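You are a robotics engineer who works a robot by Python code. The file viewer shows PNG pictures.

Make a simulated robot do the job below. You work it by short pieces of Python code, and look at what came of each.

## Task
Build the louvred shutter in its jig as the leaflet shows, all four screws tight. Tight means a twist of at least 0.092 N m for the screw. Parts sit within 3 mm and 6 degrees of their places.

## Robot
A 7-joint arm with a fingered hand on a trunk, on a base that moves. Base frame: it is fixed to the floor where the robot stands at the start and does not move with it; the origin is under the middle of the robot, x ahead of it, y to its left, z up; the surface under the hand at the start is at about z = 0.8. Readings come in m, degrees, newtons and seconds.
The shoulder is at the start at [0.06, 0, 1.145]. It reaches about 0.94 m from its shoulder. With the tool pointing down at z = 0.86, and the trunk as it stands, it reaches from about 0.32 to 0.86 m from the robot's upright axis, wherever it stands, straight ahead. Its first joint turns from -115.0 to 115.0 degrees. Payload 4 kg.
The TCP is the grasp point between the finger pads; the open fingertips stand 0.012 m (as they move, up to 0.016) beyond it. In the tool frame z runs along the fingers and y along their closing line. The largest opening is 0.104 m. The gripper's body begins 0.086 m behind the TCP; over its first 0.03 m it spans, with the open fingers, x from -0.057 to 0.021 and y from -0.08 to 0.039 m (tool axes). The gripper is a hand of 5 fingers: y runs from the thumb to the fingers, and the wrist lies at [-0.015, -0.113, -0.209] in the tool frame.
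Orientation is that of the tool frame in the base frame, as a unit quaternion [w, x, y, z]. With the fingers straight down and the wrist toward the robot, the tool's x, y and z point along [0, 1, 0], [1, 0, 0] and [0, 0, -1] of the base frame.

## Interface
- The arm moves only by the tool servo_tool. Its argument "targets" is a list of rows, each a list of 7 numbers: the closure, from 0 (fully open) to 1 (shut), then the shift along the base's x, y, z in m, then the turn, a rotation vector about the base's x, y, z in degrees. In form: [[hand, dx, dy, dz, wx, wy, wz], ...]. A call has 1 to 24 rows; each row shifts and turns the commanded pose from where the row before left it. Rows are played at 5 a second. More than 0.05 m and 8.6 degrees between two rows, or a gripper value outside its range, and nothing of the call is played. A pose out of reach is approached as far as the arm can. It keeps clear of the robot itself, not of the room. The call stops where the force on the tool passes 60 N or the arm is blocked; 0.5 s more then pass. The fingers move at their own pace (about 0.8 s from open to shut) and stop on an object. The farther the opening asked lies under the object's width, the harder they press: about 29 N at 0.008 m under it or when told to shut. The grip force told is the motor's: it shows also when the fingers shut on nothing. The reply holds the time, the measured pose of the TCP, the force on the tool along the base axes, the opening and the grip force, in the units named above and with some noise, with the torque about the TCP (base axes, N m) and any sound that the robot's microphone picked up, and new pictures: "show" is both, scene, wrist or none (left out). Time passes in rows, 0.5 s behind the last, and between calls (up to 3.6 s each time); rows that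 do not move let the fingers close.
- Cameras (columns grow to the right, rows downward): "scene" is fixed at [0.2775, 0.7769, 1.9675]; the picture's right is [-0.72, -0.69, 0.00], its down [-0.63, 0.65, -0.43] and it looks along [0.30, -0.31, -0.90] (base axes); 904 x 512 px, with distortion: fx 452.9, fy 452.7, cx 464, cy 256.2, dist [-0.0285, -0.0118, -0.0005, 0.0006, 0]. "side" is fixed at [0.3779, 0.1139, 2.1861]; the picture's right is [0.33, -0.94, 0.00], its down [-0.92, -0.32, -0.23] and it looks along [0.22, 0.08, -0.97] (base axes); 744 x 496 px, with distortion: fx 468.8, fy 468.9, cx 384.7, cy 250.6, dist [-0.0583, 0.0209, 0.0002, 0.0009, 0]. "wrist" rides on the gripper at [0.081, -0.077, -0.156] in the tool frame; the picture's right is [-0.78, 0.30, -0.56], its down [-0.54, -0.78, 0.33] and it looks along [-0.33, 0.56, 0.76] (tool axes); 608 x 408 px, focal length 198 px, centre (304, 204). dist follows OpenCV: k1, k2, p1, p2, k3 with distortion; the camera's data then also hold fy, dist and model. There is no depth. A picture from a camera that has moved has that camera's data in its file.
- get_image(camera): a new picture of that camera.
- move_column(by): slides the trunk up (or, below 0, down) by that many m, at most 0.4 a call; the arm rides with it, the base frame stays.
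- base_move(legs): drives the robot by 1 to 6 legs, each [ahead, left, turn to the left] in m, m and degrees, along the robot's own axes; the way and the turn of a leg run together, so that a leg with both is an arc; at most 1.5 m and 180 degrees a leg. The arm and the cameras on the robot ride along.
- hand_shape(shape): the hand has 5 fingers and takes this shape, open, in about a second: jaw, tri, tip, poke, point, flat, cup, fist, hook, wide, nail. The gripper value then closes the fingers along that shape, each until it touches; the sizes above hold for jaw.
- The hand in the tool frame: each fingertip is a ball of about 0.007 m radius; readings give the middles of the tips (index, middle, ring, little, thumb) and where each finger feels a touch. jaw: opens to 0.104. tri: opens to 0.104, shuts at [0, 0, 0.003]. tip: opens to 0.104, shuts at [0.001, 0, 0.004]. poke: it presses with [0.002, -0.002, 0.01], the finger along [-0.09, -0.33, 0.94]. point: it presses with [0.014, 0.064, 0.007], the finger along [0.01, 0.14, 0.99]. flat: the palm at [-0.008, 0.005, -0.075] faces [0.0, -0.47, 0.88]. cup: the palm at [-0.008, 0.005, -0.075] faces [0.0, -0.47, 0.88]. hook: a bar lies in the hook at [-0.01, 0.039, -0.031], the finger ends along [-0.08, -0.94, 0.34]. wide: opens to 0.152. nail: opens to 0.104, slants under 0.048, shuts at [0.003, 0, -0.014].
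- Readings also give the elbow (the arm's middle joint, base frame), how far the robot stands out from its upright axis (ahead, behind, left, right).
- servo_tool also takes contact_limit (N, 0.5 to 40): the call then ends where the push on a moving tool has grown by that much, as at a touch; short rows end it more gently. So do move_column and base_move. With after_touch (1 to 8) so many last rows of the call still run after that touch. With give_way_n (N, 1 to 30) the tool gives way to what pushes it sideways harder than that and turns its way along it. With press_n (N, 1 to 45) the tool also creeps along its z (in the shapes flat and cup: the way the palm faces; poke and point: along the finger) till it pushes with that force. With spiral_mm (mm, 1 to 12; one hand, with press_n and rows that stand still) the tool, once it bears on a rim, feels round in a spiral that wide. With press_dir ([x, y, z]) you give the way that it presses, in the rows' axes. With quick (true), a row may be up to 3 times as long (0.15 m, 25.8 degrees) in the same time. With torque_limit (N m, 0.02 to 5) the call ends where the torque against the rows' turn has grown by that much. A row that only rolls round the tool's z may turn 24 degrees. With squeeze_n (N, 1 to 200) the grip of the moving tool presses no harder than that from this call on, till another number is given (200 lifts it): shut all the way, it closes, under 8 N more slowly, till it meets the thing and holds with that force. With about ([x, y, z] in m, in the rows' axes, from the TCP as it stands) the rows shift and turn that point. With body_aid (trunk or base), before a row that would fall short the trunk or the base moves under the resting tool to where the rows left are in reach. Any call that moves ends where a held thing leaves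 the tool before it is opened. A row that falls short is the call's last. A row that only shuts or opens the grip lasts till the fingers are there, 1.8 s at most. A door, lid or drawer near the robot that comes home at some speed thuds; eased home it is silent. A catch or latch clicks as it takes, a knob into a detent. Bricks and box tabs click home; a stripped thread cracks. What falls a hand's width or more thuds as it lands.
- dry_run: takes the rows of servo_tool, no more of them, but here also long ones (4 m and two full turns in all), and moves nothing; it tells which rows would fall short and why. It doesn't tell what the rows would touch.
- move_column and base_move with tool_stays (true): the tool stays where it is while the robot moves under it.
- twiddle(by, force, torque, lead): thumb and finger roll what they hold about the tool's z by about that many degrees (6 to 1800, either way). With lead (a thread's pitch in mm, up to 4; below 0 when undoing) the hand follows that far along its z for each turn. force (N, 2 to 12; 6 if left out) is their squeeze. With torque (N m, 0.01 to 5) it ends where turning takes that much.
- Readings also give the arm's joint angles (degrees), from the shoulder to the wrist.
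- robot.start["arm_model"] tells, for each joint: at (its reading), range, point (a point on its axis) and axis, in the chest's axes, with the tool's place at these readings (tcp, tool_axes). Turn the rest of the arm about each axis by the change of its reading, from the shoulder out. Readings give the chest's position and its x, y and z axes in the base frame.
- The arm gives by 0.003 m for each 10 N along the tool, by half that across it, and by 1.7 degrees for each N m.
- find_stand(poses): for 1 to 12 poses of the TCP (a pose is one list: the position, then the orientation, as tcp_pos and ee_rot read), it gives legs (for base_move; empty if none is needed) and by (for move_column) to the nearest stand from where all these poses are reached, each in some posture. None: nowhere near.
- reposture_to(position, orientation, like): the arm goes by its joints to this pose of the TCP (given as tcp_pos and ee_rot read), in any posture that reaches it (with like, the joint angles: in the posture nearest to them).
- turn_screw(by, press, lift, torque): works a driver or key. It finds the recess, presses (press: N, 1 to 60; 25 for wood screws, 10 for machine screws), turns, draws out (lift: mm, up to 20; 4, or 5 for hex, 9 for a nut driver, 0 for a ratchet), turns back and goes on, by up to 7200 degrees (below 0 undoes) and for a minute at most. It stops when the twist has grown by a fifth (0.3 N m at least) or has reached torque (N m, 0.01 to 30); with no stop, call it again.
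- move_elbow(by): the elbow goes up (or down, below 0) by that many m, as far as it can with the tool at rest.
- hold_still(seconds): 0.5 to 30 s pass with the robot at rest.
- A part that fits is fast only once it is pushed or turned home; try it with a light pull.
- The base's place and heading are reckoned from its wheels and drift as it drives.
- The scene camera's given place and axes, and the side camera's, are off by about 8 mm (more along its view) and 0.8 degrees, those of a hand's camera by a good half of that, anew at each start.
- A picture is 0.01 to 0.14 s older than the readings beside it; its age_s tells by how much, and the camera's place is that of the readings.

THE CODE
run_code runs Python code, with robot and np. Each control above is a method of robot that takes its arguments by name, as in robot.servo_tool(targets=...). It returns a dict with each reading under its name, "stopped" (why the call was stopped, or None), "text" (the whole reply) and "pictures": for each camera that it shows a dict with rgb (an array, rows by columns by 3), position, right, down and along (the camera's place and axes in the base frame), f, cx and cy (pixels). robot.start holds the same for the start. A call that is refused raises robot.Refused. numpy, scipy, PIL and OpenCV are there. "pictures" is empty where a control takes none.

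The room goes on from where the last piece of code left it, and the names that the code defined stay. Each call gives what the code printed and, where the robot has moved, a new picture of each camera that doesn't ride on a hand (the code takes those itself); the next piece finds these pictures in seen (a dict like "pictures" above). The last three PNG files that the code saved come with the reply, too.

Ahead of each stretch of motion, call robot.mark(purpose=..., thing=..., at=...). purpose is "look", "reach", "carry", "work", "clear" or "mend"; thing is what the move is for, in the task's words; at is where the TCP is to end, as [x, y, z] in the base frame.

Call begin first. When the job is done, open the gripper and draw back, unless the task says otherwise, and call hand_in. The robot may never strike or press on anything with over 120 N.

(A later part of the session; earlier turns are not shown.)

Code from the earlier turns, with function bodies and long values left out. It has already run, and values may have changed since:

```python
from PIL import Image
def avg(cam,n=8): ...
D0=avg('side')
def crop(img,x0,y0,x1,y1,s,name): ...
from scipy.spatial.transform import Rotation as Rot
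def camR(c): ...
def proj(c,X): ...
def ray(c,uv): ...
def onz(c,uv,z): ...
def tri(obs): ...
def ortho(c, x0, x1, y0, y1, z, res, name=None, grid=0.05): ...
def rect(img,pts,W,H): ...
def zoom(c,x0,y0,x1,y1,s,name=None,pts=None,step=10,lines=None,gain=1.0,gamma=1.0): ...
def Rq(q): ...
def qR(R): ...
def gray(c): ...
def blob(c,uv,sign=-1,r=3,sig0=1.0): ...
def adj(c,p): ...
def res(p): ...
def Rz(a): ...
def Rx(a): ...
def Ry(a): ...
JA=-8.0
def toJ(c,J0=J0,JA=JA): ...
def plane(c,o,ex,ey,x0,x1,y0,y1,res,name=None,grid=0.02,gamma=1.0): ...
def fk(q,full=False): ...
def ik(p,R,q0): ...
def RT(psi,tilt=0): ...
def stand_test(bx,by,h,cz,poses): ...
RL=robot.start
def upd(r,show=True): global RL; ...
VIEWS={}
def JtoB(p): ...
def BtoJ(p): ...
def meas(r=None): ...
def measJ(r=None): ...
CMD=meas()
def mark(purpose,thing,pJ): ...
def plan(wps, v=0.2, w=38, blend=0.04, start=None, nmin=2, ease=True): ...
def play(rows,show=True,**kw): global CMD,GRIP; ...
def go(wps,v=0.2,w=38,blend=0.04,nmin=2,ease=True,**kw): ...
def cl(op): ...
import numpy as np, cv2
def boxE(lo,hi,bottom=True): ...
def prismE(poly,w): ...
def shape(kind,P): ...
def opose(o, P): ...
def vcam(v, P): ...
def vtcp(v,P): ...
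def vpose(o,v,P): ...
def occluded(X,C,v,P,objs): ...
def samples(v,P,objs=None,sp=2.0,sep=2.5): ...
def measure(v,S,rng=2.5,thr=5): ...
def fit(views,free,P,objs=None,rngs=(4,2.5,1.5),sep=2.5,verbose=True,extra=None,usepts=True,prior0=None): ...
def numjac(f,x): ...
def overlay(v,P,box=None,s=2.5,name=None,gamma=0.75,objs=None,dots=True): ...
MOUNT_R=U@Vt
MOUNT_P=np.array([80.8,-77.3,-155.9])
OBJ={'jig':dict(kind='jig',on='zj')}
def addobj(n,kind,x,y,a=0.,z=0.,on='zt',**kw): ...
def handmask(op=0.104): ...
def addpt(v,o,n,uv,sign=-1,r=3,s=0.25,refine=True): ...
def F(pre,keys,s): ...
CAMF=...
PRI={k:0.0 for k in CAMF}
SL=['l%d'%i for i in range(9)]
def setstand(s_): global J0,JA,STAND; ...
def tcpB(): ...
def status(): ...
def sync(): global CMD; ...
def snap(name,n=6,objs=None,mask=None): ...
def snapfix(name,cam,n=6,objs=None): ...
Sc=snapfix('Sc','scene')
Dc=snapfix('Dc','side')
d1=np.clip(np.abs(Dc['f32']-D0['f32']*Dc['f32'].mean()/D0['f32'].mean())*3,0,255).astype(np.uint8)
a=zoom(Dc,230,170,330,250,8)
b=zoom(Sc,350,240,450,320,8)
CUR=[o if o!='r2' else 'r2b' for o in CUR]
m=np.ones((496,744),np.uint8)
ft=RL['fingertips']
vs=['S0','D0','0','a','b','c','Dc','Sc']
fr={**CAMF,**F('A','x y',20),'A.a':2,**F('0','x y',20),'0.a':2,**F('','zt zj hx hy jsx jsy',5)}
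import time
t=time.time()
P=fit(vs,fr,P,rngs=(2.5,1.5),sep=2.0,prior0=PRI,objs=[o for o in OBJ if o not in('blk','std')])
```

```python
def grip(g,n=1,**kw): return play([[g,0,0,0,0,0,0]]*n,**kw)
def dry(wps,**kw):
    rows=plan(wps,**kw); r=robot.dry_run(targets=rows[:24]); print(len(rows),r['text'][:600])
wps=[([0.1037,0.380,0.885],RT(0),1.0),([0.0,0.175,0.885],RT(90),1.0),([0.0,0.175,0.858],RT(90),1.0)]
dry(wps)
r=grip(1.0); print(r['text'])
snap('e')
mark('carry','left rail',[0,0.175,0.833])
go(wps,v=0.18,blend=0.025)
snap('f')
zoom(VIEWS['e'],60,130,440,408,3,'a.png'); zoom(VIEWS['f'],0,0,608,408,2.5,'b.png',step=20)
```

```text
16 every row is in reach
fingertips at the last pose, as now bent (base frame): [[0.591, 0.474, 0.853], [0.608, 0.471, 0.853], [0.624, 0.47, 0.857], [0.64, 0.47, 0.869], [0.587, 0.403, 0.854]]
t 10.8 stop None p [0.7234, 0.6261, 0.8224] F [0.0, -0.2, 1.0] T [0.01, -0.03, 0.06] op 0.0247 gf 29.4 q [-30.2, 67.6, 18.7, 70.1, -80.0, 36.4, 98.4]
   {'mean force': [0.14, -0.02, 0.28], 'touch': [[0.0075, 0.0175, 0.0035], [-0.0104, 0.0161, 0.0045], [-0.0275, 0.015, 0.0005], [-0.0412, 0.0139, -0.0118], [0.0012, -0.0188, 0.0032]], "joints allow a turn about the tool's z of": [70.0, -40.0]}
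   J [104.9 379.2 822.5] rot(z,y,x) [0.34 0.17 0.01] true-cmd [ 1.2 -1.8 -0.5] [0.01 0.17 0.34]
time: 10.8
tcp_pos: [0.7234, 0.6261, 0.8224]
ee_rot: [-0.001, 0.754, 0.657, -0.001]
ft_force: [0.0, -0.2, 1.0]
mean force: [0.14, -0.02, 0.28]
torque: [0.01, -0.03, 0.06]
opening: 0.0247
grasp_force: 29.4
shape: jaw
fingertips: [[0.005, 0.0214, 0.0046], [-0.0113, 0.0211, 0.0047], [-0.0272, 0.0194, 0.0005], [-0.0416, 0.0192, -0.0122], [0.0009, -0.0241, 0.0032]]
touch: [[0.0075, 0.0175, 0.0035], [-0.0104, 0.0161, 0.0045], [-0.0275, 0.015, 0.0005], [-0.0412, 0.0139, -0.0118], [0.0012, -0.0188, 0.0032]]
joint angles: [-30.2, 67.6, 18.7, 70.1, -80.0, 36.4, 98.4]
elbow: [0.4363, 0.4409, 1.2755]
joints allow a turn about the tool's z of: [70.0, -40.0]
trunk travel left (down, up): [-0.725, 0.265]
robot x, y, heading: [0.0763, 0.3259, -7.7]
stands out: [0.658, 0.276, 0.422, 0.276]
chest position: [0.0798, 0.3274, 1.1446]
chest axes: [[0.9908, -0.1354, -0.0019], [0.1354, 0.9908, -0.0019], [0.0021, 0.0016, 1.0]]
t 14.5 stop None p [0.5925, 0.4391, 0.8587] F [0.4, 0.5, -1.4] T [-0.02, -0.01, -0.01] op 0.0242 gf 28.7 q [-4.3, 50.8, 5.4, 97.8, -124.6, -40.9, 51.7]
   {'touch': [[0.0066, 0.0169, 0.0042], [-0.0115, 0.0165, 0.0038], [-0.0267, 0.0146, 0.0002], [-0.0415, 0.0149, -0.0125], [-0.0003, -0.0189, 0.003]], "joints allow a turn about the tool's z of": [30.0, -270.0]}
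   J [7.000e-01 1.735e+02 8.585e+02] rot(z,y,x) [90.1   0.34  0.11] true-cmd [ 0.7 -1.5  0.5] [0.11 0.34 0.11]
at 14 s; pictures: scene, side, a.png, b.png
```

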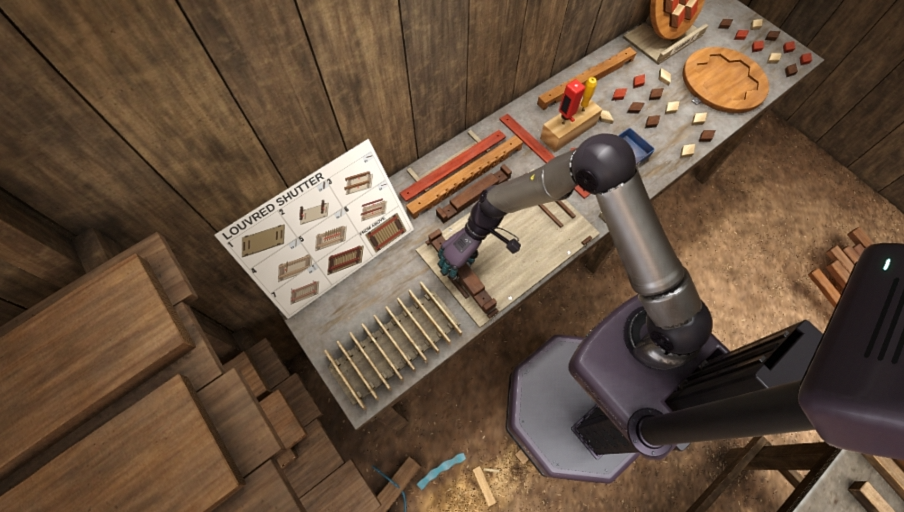

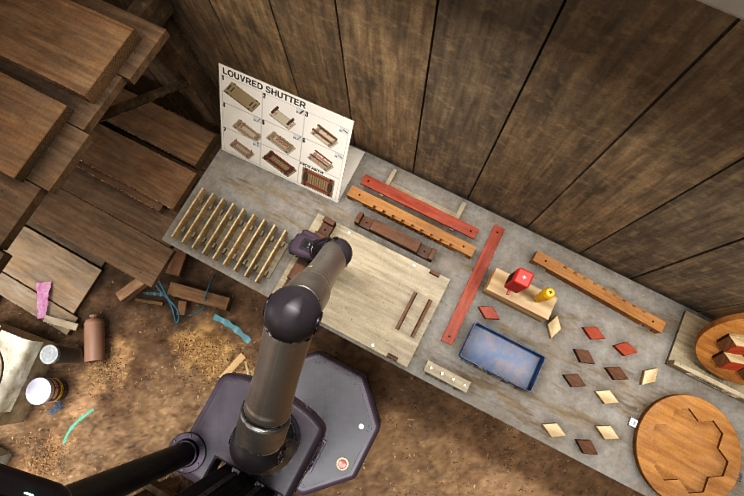

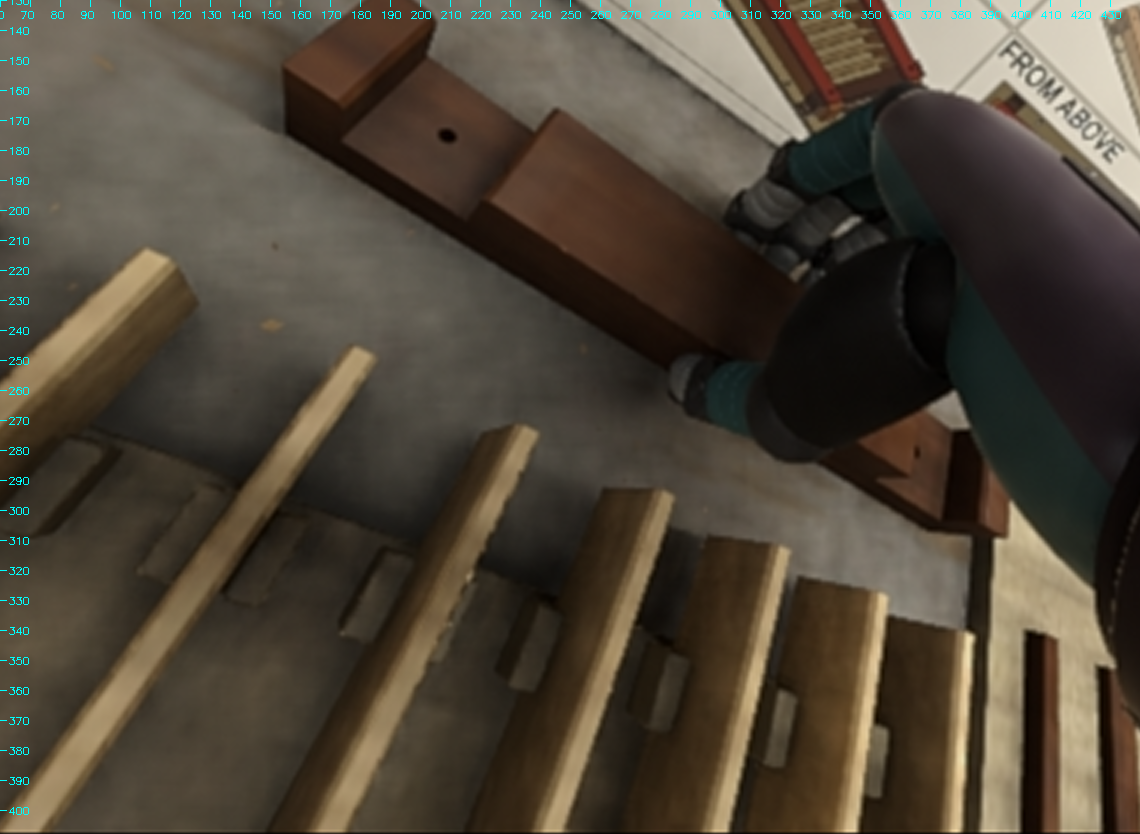

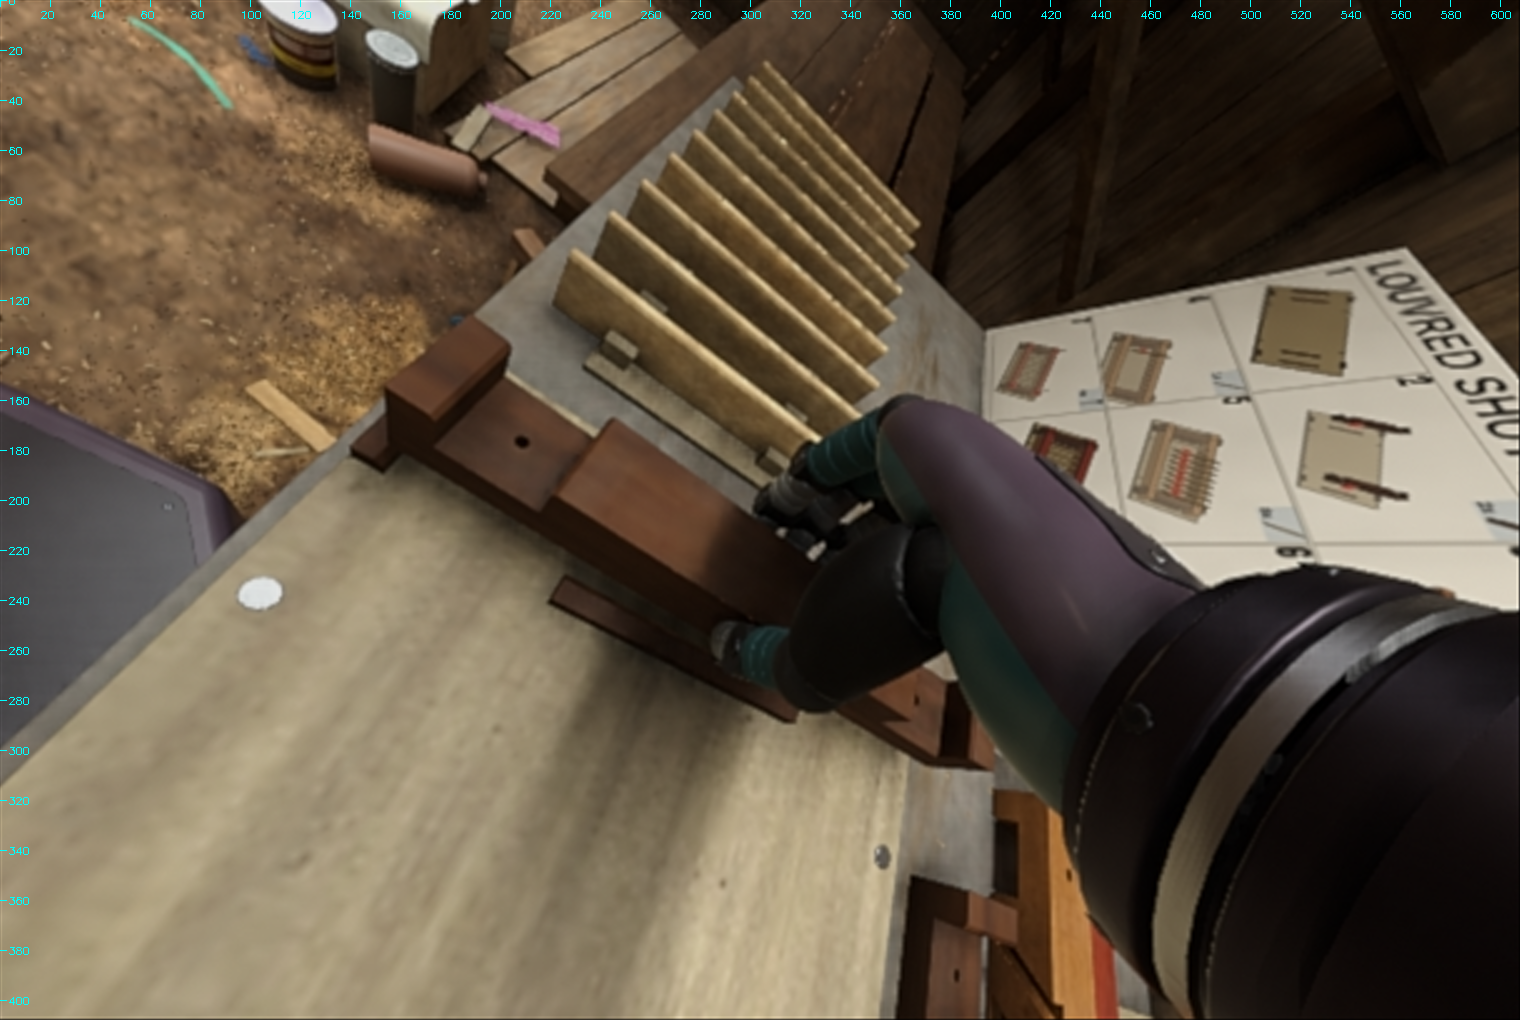

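```python
np.set_printoptions(suppress=True,linewidth=160)
def addheld(n,kind,x=0.,y=0.,z=0.,a=0.):
    OBJ[n]=dict(kind=kind,on=None,held=True); P.update({n+'.x':x,n+'.y':y,n+'.z':z,n+'.a':a,n+'.rx':0.,n+'.ry':0.})
def gripmask():
    m=np.zeros((408,608),np.uint8)
    cv2.fillPoly(m,[np.int32([(297,203),(306,186),(325,165),(360,154),(385,158),(485,226),(530,220),(608,240),(608,408),(460,408),(420,350),(418,328),(385,285),(373,266),(330,289),(314,286),(283,268),(280,250),(292,243),(312,246),(318,230),(299,213)])],1)
    return m
addheld('h1','rail',-1,0,-22.5,-2.3)
CUR=[o for o in CUR if o!='r2b']
VIEWS['f']['objs']=CUR+['h1']; VIEWS['f']['mask']=gripmask()
addpt('f','h1','L',(208.5,176.5),-1,4,.25); addpt('f','h1','R',(366.6,280),-1,2,.4)
addpt('d','r2b','L',(206,179),-1,5,.3)
def disc(v,uv,r):
    g=gray(VIEWS[v]); u,vv=int(uv[0]),int(uv[1]); I=g[vv-r:vv+r+1,u-r:u+r+1]; U,V_=np.meshgrid(np.arange(u-r,u+r+1),np.arange(vv-r,vv+r+1))
    bg=np.median(np.r_[I[0],I[-1],I[:,0],I[:,-1]]); pk=np.median(I[r-1:r+2,r-1:r+2]); w=np.clip(((I-bg)/(pk-bg)-.3)/.4,0,1); return np.array([(w*U).sum(),(w*V_).sum()])/w.sum()
addpt('f','jig','NL',disc('f',(104,237),13),s=.4,refine=False); addpt('f','jig','FL',(352.8,342.5),s=.6,refine=False)
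addpt('f','r1','L',(382.6,390),-1,2,.5); addpt('f','s1','L',(427.6,349.7),-1,2,.5)
HF=lambda o:{**F(o,'x y z',5),**F(o,'a rx ry',4)}
P=fit(['f'],HF('h1'),P,objs=['h1'],rngs=(4,2))
overlay('f',P,(80,0,460,408),3.3,'a.png')
```

```text
{'f': (315, 0.23)}
h1.x=-0.68(0.16)  h1.y=-1.08(0.11)  h1.z=-22.61(0.21)  h1.a=-2.55(0.08)  h1.rx=-0.35(0.14)  h1.ry=0.40(0.27)
at 14 s; pictures: a.png
```

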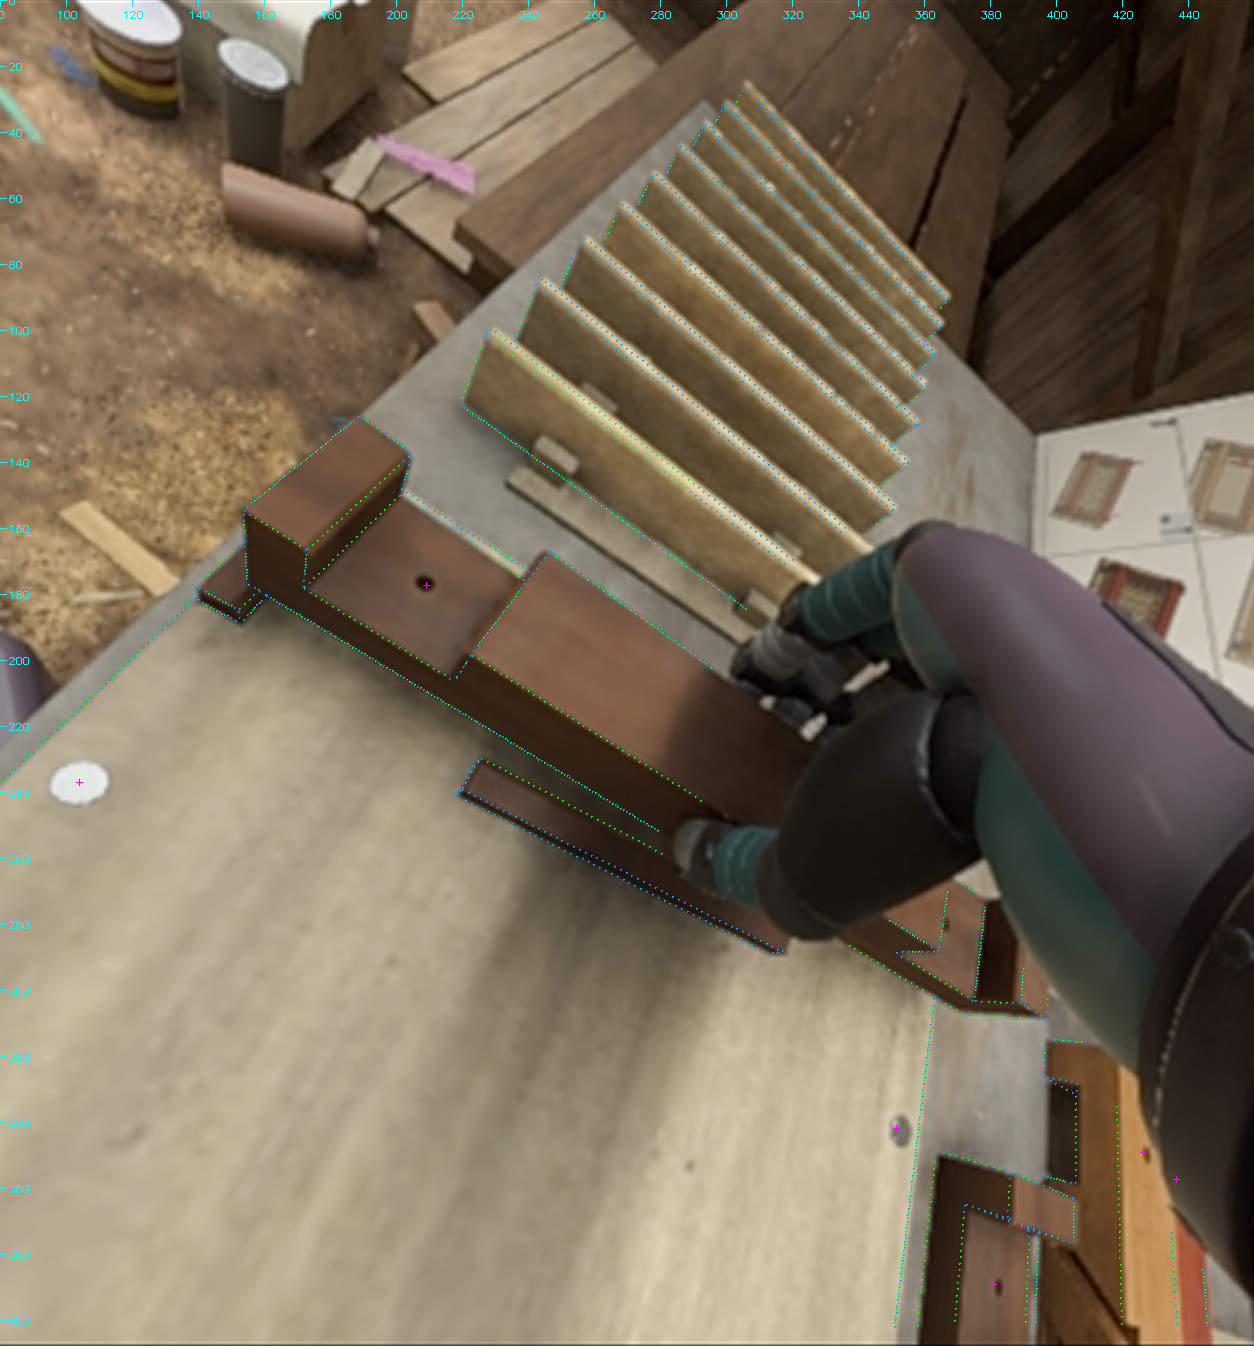

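```python
vs=['S0','D0','0','a','b','c','d','f','Dc','Sc']
fr={**CAMF,**F('A','x y',20),'A.a':2,**F('0','x y',20),'0.a':2,**F('','zt zj hx hy jsx jsy',5),'w.f':1,'w.cx':.7,'w.cy':.7}
PRI.update({'w.f':0,'w.cx':0,'w.cy':0})
for o in('r1','r2','r2b','s1','s2','c1','c2'): fr.update(F(o,'x y a',5))
fr.update({'c1.z':5,'sH':3,'cH':2,'rD':2}); fr.update(F('','gh jw jl gg gw gl sx sl rL rW rH rN sL sW sD sN cL cW',3)); fr.update(HF('h1'))
for v in 'abcdf':
    fr.update({**F('v'+v,'x y z',.3),**F('v'+v,'rx ry rz',.03)})
PRI.update({k:0 for k in fr if k[0]=='v'})
t=time.time()
P=fit(vs,fr,P,rngs=(2.,1.2),sep=2.0,prior0=PRI,objs=[o for o in OBJ if o not in['blk','std']+SL]); print(time.time()-t)
overlay('d',P,(100,110,440,408),4,'a.png');overlay('f',P,(80,100,460,408),4,'b.png')
```

```text
{'S0': (879, 0.12), 'D0': (924, 0.17), '0': (531, 0.26), 'a': (264, 0.21), 'b': (543, 0.26), 'c': (367, 0.23), 'd': (526, 0.17), 'f': (760, 0.13), 'Dc': (297, 0.16), 'Sc': (43, 0.11)}
w.x=-2.81(0.55)  w.y=-6.40(0.65)  w.z=-0.29(0.67)  w.rx=-0.02(0.12)  w.ry=0.24(0.07)  w.rz=0.15(0.11)  S.x=3.33(2.66)  S.y=0.18(1.79)  S.z=-0.82(2.33)  S.rx=-0.10(0.07)  S.ry=1.30(0.11)  S.rz=-0.63(0.12)  D.x=4.95(4.92)  D.y=-2.59(2.08)  D.z=-5.68(2.76)  D.rx=0.30(0.08)  D.ry=-0.29(0.21)  D.rz=-0.17(0.12)  A.x=568.15(0.64)  A.y=263.88(0.58)  A.a=-7.85(0.11)  0.x=567.28(0.54)  0.y=256.68(0.51)  0.a=-8.19(0.12)  zt=799.75(0.61)  zj=810.59(0.59)  hx=97.53(0.19)  hy=175.22(0.30)  jsx=132.23(0.26)  jsy=109.99(0.25)  w.f=-0.16(0.39)  w.cx=-0.29(0.43)  w.cy=-0.43(0.43)  r1.x=182.77(0.36)  r1.y=-20.97(0.26)  r1.a=-0.06(0.12)  r2.x=74.38(0.33)  r2.y=441.90(0.71)  r2.a=-0.11(0.08)  r2b.x=103.77(0.32)  r2b.y=379.30(0.65)  r2b.a=-0.01(0.07)  s1.x=245.35(0.47)  s1.y=-40.82(0.28)  s1.a=-0.29(0.08)  s2.x=305.88(0.81)  s2.y=-625.86(1.18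)  s2.a=-3.51(0.09)  c1.x=304.54(0.65)  c1.y=-40.40(0.39)  c1.a=-0.12(0.11)  c2.x=166.43(0.57)  c2.y=-292.59(0.63)  c2.a=-89.23(0.11)  c1.z=10.06(0.93)  sH=34.73(0.26)  cH=6.12(0.84)  rD=16.35(0.19)  gh=8.52(0.17)  jw=142.85(0.27)  jl=225.19(0.39)  gg=19.64(0.18)  gw=10.73(0.19)  gl=59.87(0.31)  sx=131.24(0.29)  sl=15.58(0.25)  rL=259.73(0.50)  rW=36.02(0.13)  rH=34.29(0.22)  rN=37.98(0.32)  sL=419.83(0.88)  sW=35.50(0.33)  sD=17.47(0.36)  sN=36.41(0.71)  cL=389.71(1.24)  cW=34.07(0.75)  h1.x=-1.12(0.42)  h1.y=-0.77(0.44)  h1.z=-23.17(0.69)  h1.a=-2.37(0.15)  h1.rx=-0.46(0.21)  h1.ry=0.03(0.30)  va.x=0.05(0.27)  va.y=-0.14(0.28)  va.z=0.11(0.24)  va.rx=-0.01(0.03)  va.ry=-0.01(0.03)  va.rz=-0.01(0.03)  vb.x=-0.16(0.24)  vb.y=0.20(0.24)  vb.z=-0.40(0.24)  vb.rx=0.03(0.03)  vb.ry=0.01(0.03)  vb.rz=-0.00(0.03)  vc.x=0.43(0.22)  vc.y=-0.02(0.24)  vc.z=0.06(0.23)  vc.rx=0.01(0.03)  vc.ry=-0.02(0.03)  vc.rz=0.01(0.03)  vd.x=-0.40(0.23)  vd.y=-0.03(0.25)  vd.z=0.43(0.22)  vd.rx=-0.03(0.03)  vd.ry=0.01(0.03)  vd.rz=0.00(0.03)  vf.x=-0.00(0.28)  vf.y=-0.01(0.30)  vf.z=-0.38(0.24)  vf.rx=-0.00(0.03)  vf.ry=0.02(0.03)  vf.rz=0.00(0.03)
59.30842995643616
at 14 s; pictures: a.png, b.png
```

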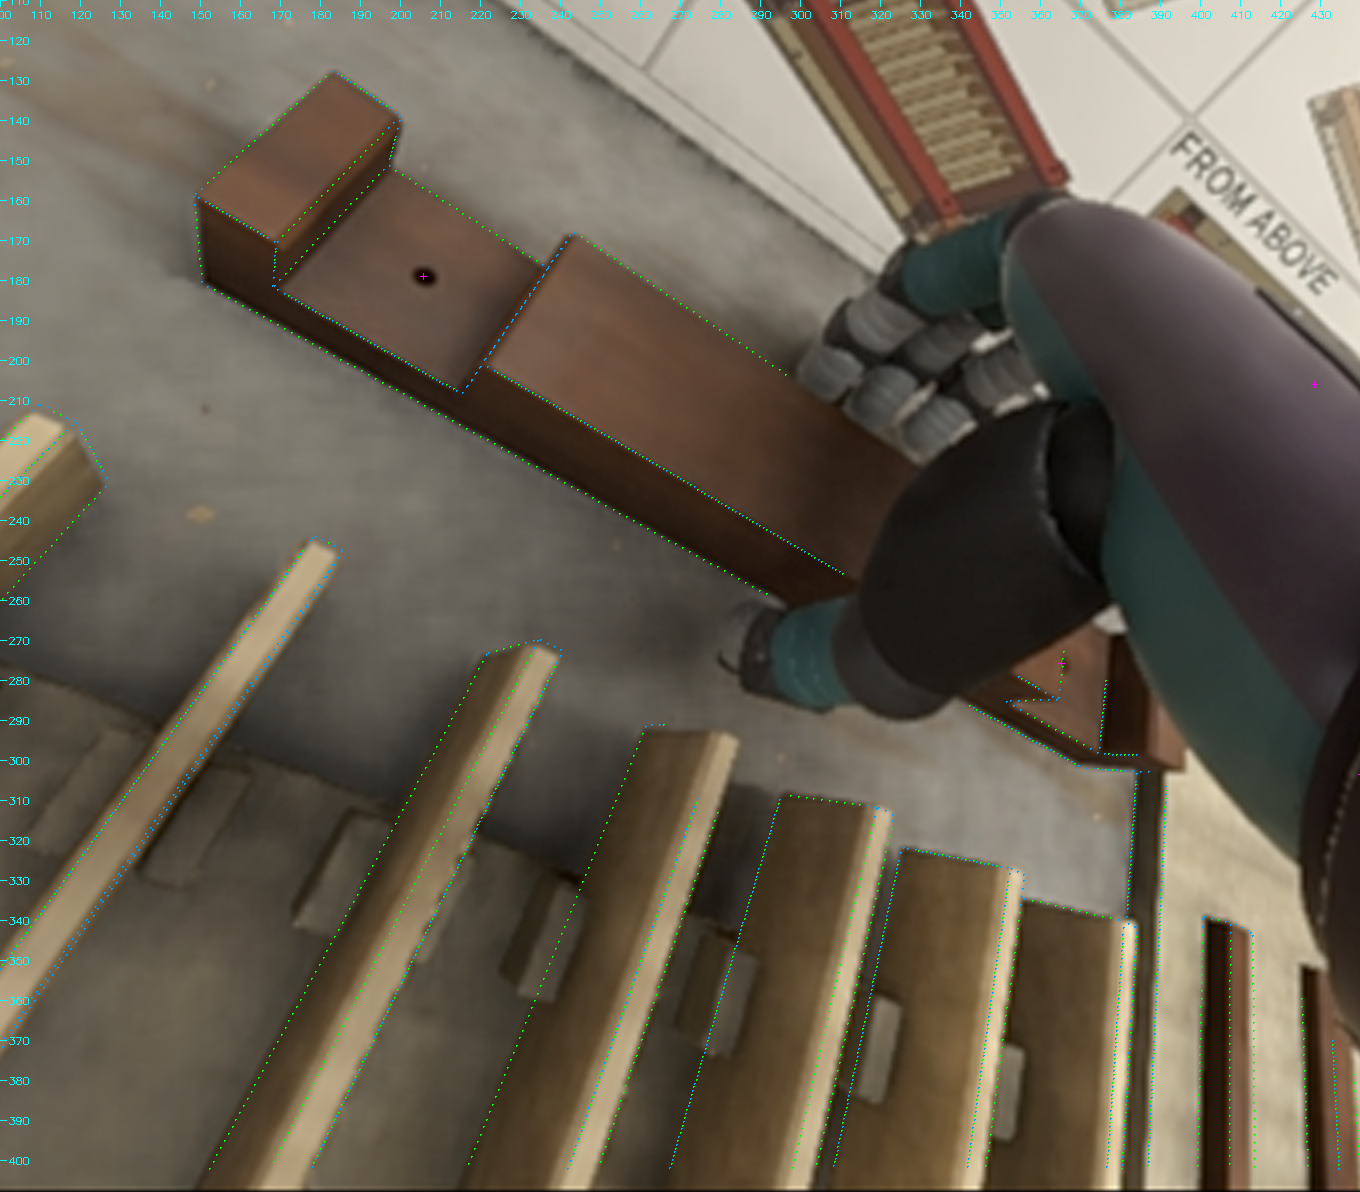

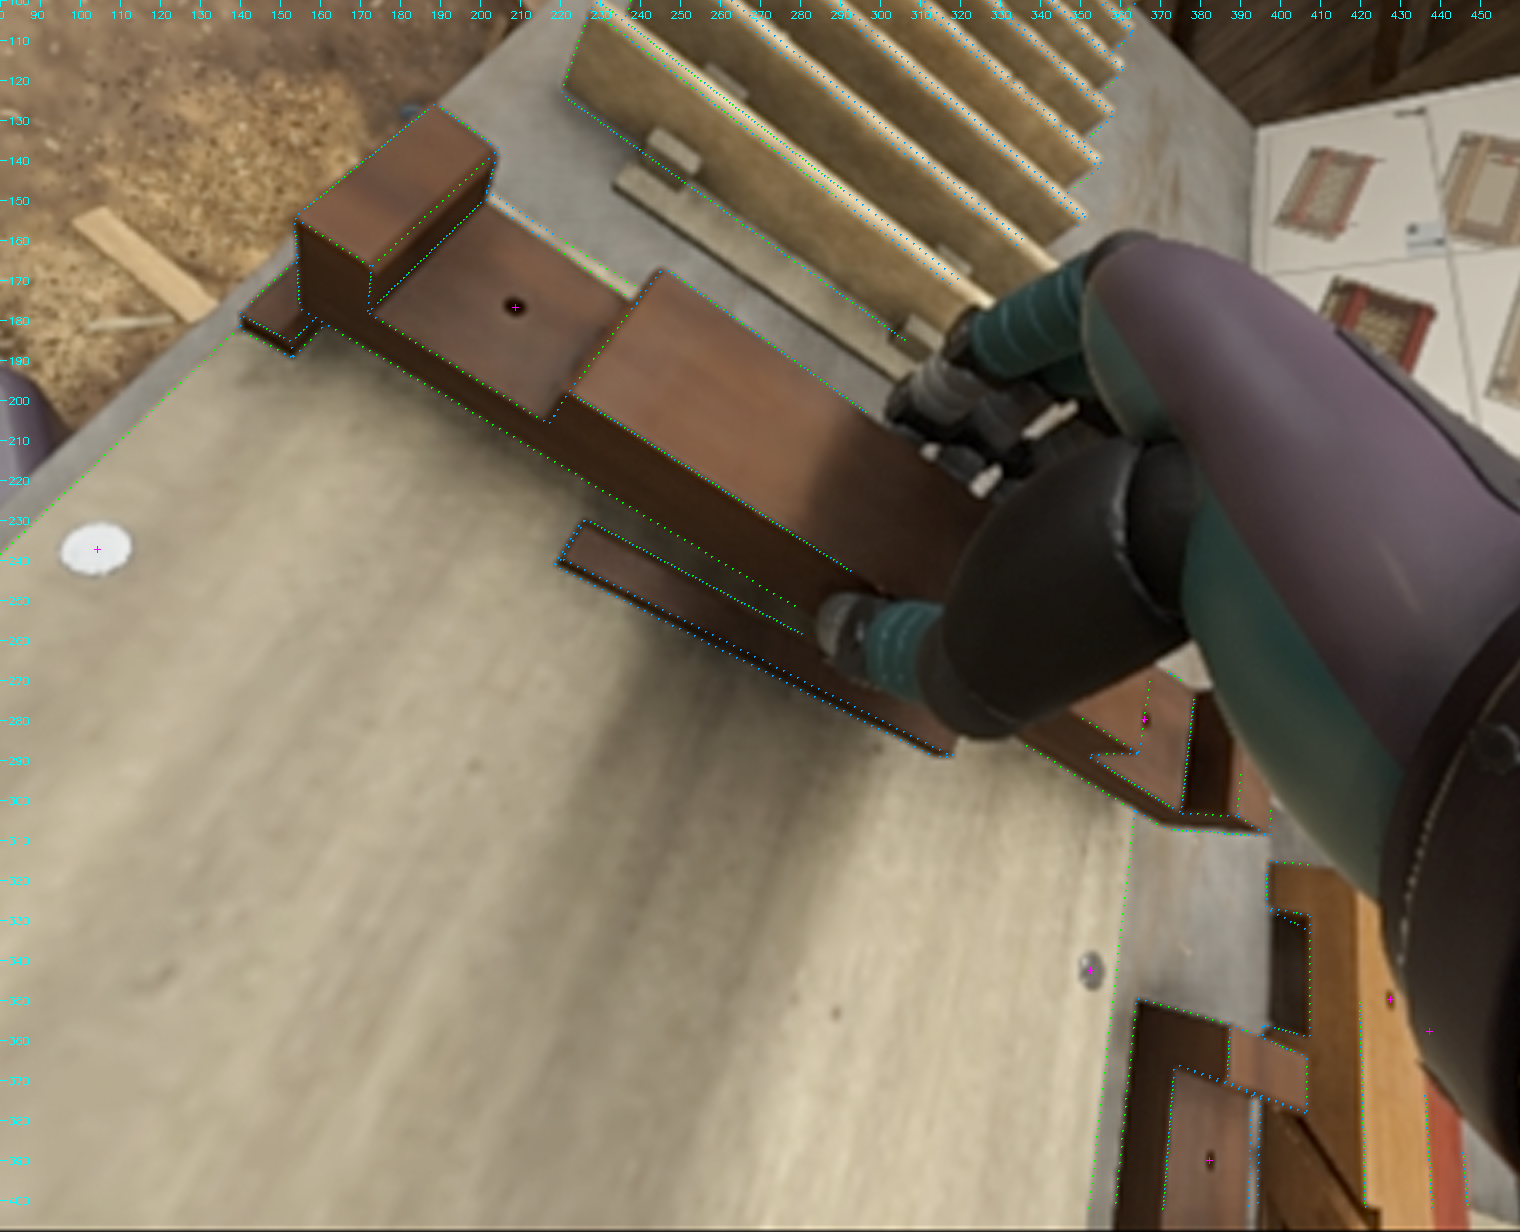

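```python
setstand('A')
def cmdJ(): return BtoJ(CMD[0]),Rz(JA).T@CMD[1]
def aim(o,v,pt,Rt):
    # commanded TCP pose (J, m) that takes the held thing from its pose in view v to (pt mm, Rt)
    p,R=vpose(o,v,P); dR=Rt@R.T; pc,Rc=cmdJ(); ptc,_=vtcp(v,P)
    return pc+(np.array(pt)+dR@(ptc-p)-ptc)/1000, dR@Rc
def where(o,v):
    p,R=vpose(o,v,P); print('  ',o,'at',np.round(p,2),'rot z,y,x',np.round(Rot.from_matrix(R).as_euler('zyx',degrees=True),2)); return p,R
def locate(v,o,static,rngs=(3,1.5),sig=1.0,verbose=False,sep=2.0):
    global P
    fr={**F('v'+v,'x y z',sig),**F('v'+v,'rx ry rz',.08*sig)}
    pri={k:0 for k in fr}
    if o: fr.update(HF(o))
    P=fit([v],fr,P,objs=([o] if o else [])+static,rngs=rngs,sep=sep,prior0=pri,verbose=verbose)
    print('   view off',np.round([P['v'+v+'.'+k] for k in 'x y z rx ry rz'.split()],2),*(['in hand',np.round([P[o+'.'+k] for k in 'x y z a rx ry'.split()],2)] if o else []))
    if o: return where(o,v)
where('h1','f')
p,R=aim('h1','f',[0,P['hy'],P['zj']+12],Rz(90))
go([(p,R,1.0)],v=0.06,nmin=3)
snap('g',objs=CUR+['h1'],mask=gripmask())
locate('g','h1',['jig','r1','s1'],verbose=True)
overlay('g',P,(80,100,460,408),4,'a.png')
```

```text
h1 at [  0.53 173.24 835.3 ] rot z,y,x [87.52 -0.12  0.06]
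t 15.6 stop None p [0.5925, 0.4402, 0.8452] F [-0.1, -0.3, -2.5] T [0.0, 0.01, 0.02] op 0.0242 gf 28.8 q [-4.6, 52.9, 5.3, 96.4, -125.3, -41.4, 50.3]
   {'touch': [[0.0069, 0.0172, 0.0044], [-0.0108, 0.0161, 0.004], [-0.027, 0.0155, 0.0005], [-0.0423, 0.0155, -0.0122], [-0.0001, -0.0187, 0.0026]], "joints allow a turn about the tool's z of": [30.0, -270.0]}
   J [ -2.6 175.8 843.9] rot(z,y,x) [92.12  0.43 -0.09] true-cmd [-1.2 -2.1 -1.4] [-0.03  0.31 -0.14]
{'g': (708, 0.14)}
vg.x=0.94(0.29)  vg.y=0.48(0.27)  vg.z=1.12(0.21)  vg.rx=0.03(0.07)  vg.ry=-0.03(0.06)  vg.rz=-0.08(0.03)  h1.x=-0.55(0.20)  h1.y=-2.54(0.16)  h1.z=-21.92(0.29)  h1.a=-2.36(0.09)  h1.rx=-0.36(0.15)  h1.ry=0.05(0.26)
   view off [ 0.94  0.48  1.12  0.03 -0.03 -0.08] in hand [ -0.55  -2.54 -21.92  -2.36  -0.36   0.05]
   h1 at [ -0.18 175.29 821.95] rot z,y,x [89.76  0.07 -0.14]
at 16 s; pictures: scene, side, a.png
```

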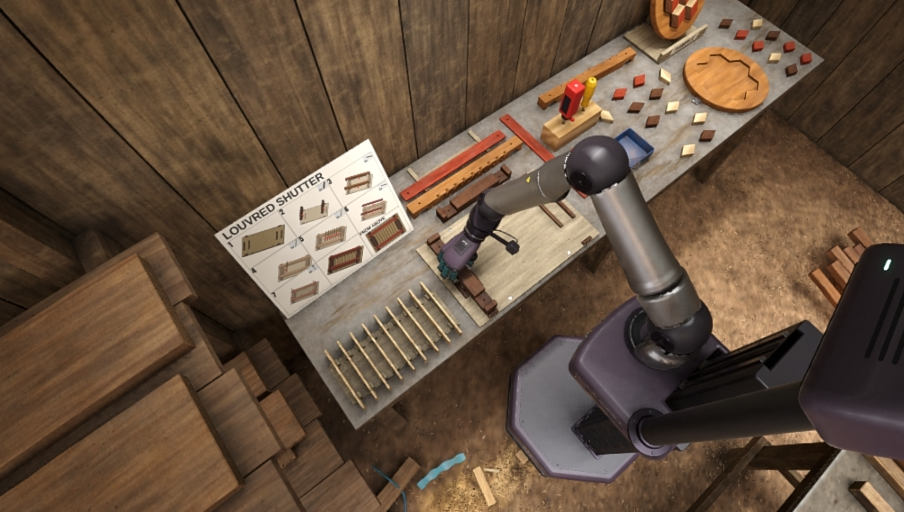

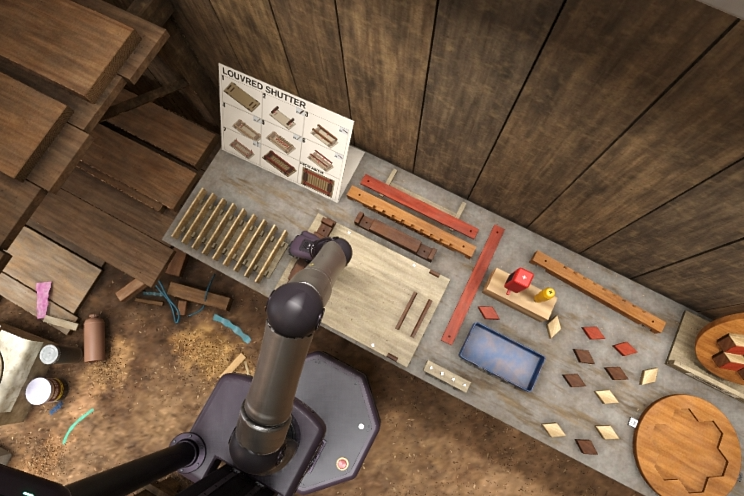

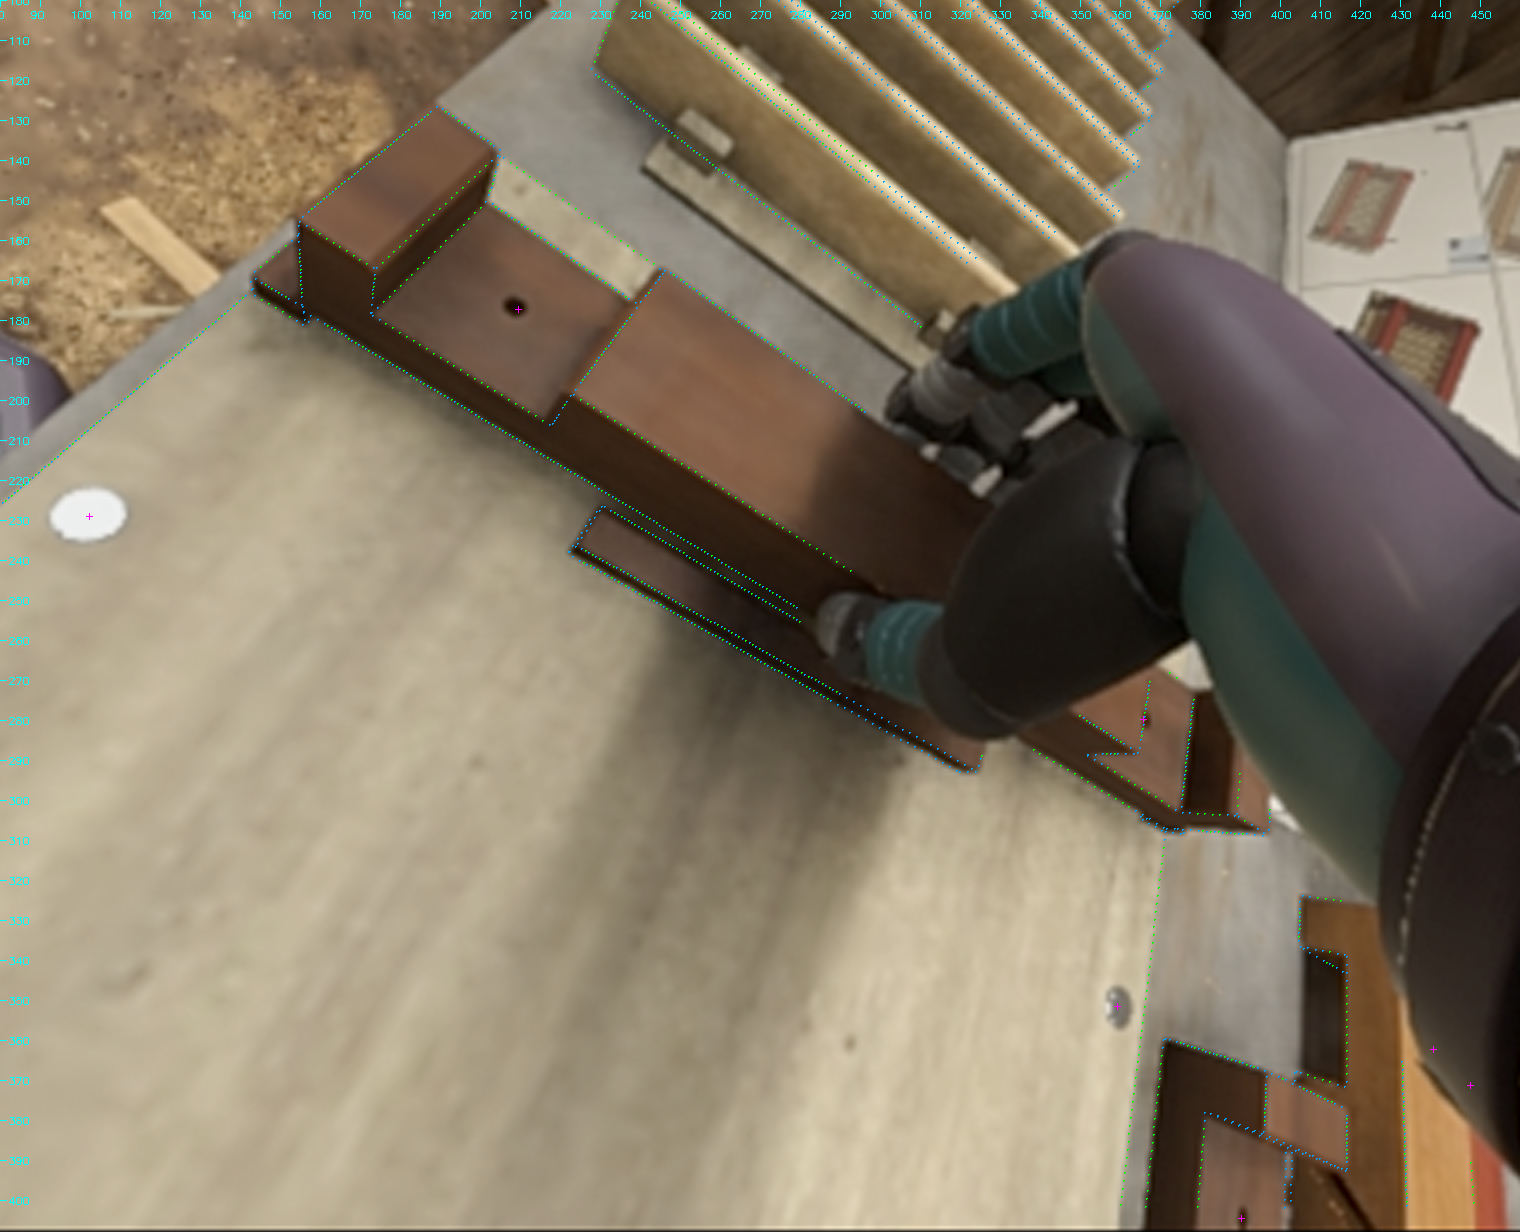

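```python
def vtcp(v,P):
    c=VIEWS[v]; M=camR(c); U,_,Vt=np.linalg.svd(M); M=U@Vt; Rt=M.T@MOUNT_R
    p=np.array(c['position'])*1000-Rt@MOUNT_P
    s=c['stand']; R=Rz(P[s+'.a']); o=np.array([P[s+'.x'],P[s+'.y'],P.get(s+'.z',0.0)])
    p=R.T@(p-o); Rt=R.T@Rt; C=R.T@(np.array(c['position'])*1000-o)
    e=np.array([P.get('v'+v+'.'+a,0.0) for a in('x','y','z','rx','ry','rz')]); dR=Rot.from_rotvec(np.radians(e[3:])).as_matrix()
    return C+e[:3]+dR@(p-C),dR@Rt
def syncv(v):
    global CMD
    p,R=vtcp(v,P); new=(JtoB(p/1000),Rz(JA)@R)
    print('   seen-cmd',np.round(Rz(JA).T@(new[0]-CMD[0])*1000,2),np.round(Rz(JA).T@np.degrees(Rot.from_matrix(new[1]@CMD[1].T).as_rotvec()),2)); CMD=new
locate('f','h1',['jig','r1','s1']); locate('g','h1',['jig','r1','s1']); syncv('g')
p,R=aim('h1','g',[0,P['hy'],P['zj']-2.5],Rz(90))
go([(p,R,1.0)],v=0.02,ease=False,contact_limit=4)
snap('h',objs=CUR+['h1'],mask=gripmask()); locate('h','h1',['jig','r1','s1']); syncv('h')
overlay('h',P,(80,100,460,408),4,'a.png')
```

```text
view off [ 0.06 -0.02 -0.38 -0.    0.03  0.01] in hand [ -1.14  -1.05 -22.75  -2.28  -0.32   0.06]
   h1 at [  0.77 173.21 835.3 ] rot z,y,x [87.61  0.05  0.04]
   view off [ 0.95  0.48  1.13  0.03 -0.03 -0.08] in hand [ -0.96  -1.4  -23.16  -2.29  -0.34   0.07]
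   h1 at [ -0.16 175.31 821.93] rot z,y,x [89.76  0.06 -0.13]
   seen-cmd [-0.07 -1.6  -0.2 ] [ 0.    0.28 -0.22]
t 17.1 stop stopped in row 4: the force on the tool changed by as much as was asked; the commanded pose now lies on the row's line, as far along as the tool got p [0.5913, 0.4395, 0.8343] F [-1.0, -0.1, -0.2] T [-0.01, -0.04, -0.01] op 0.0244 gf 28.8 q [-4.7, 54.5, 5.2, 95.7, -125.1, -41.2, 49.3]
   {'touch': [[0.0072, 0.0167, 0.0044], [-0.0108, 0.0161, 0.0027], [-0.0269, 0.0157, 0.0008], [-0.0417, 0.015, -0.0121], [-0.0001, -0.0204, 0.0035]], "joints allow a turn about the tool's z of": [30.0, -270.0], 'stopped in row 4': "the force on the tool changed by as much as was asked; the commanded pose now lies on the row's line, as far along as the tool got"}
   J [ -0.4 176.3 834.1] rot(z,y,x) [92.53  0.55 -0.06] true-cmd [ 0.6 -0.8 -0.2] [-0.02  0.1  -0.04]
   view off [-0.58 -0.3   0.9  -0.03 -0.04 -0.04] in hand [ -0.88  -1.5  -23.23  -2.32  -0.47  -0.06]
   h1 at [  0.49 175.05 811.75] rot z,y,x [90.18  0.04 -0.03]
   seen-cmd [ 0.21 -1.23  0.69] [-0.05  0.05 -0.08]
at 17 s; pictures: scene, side, a.png
```

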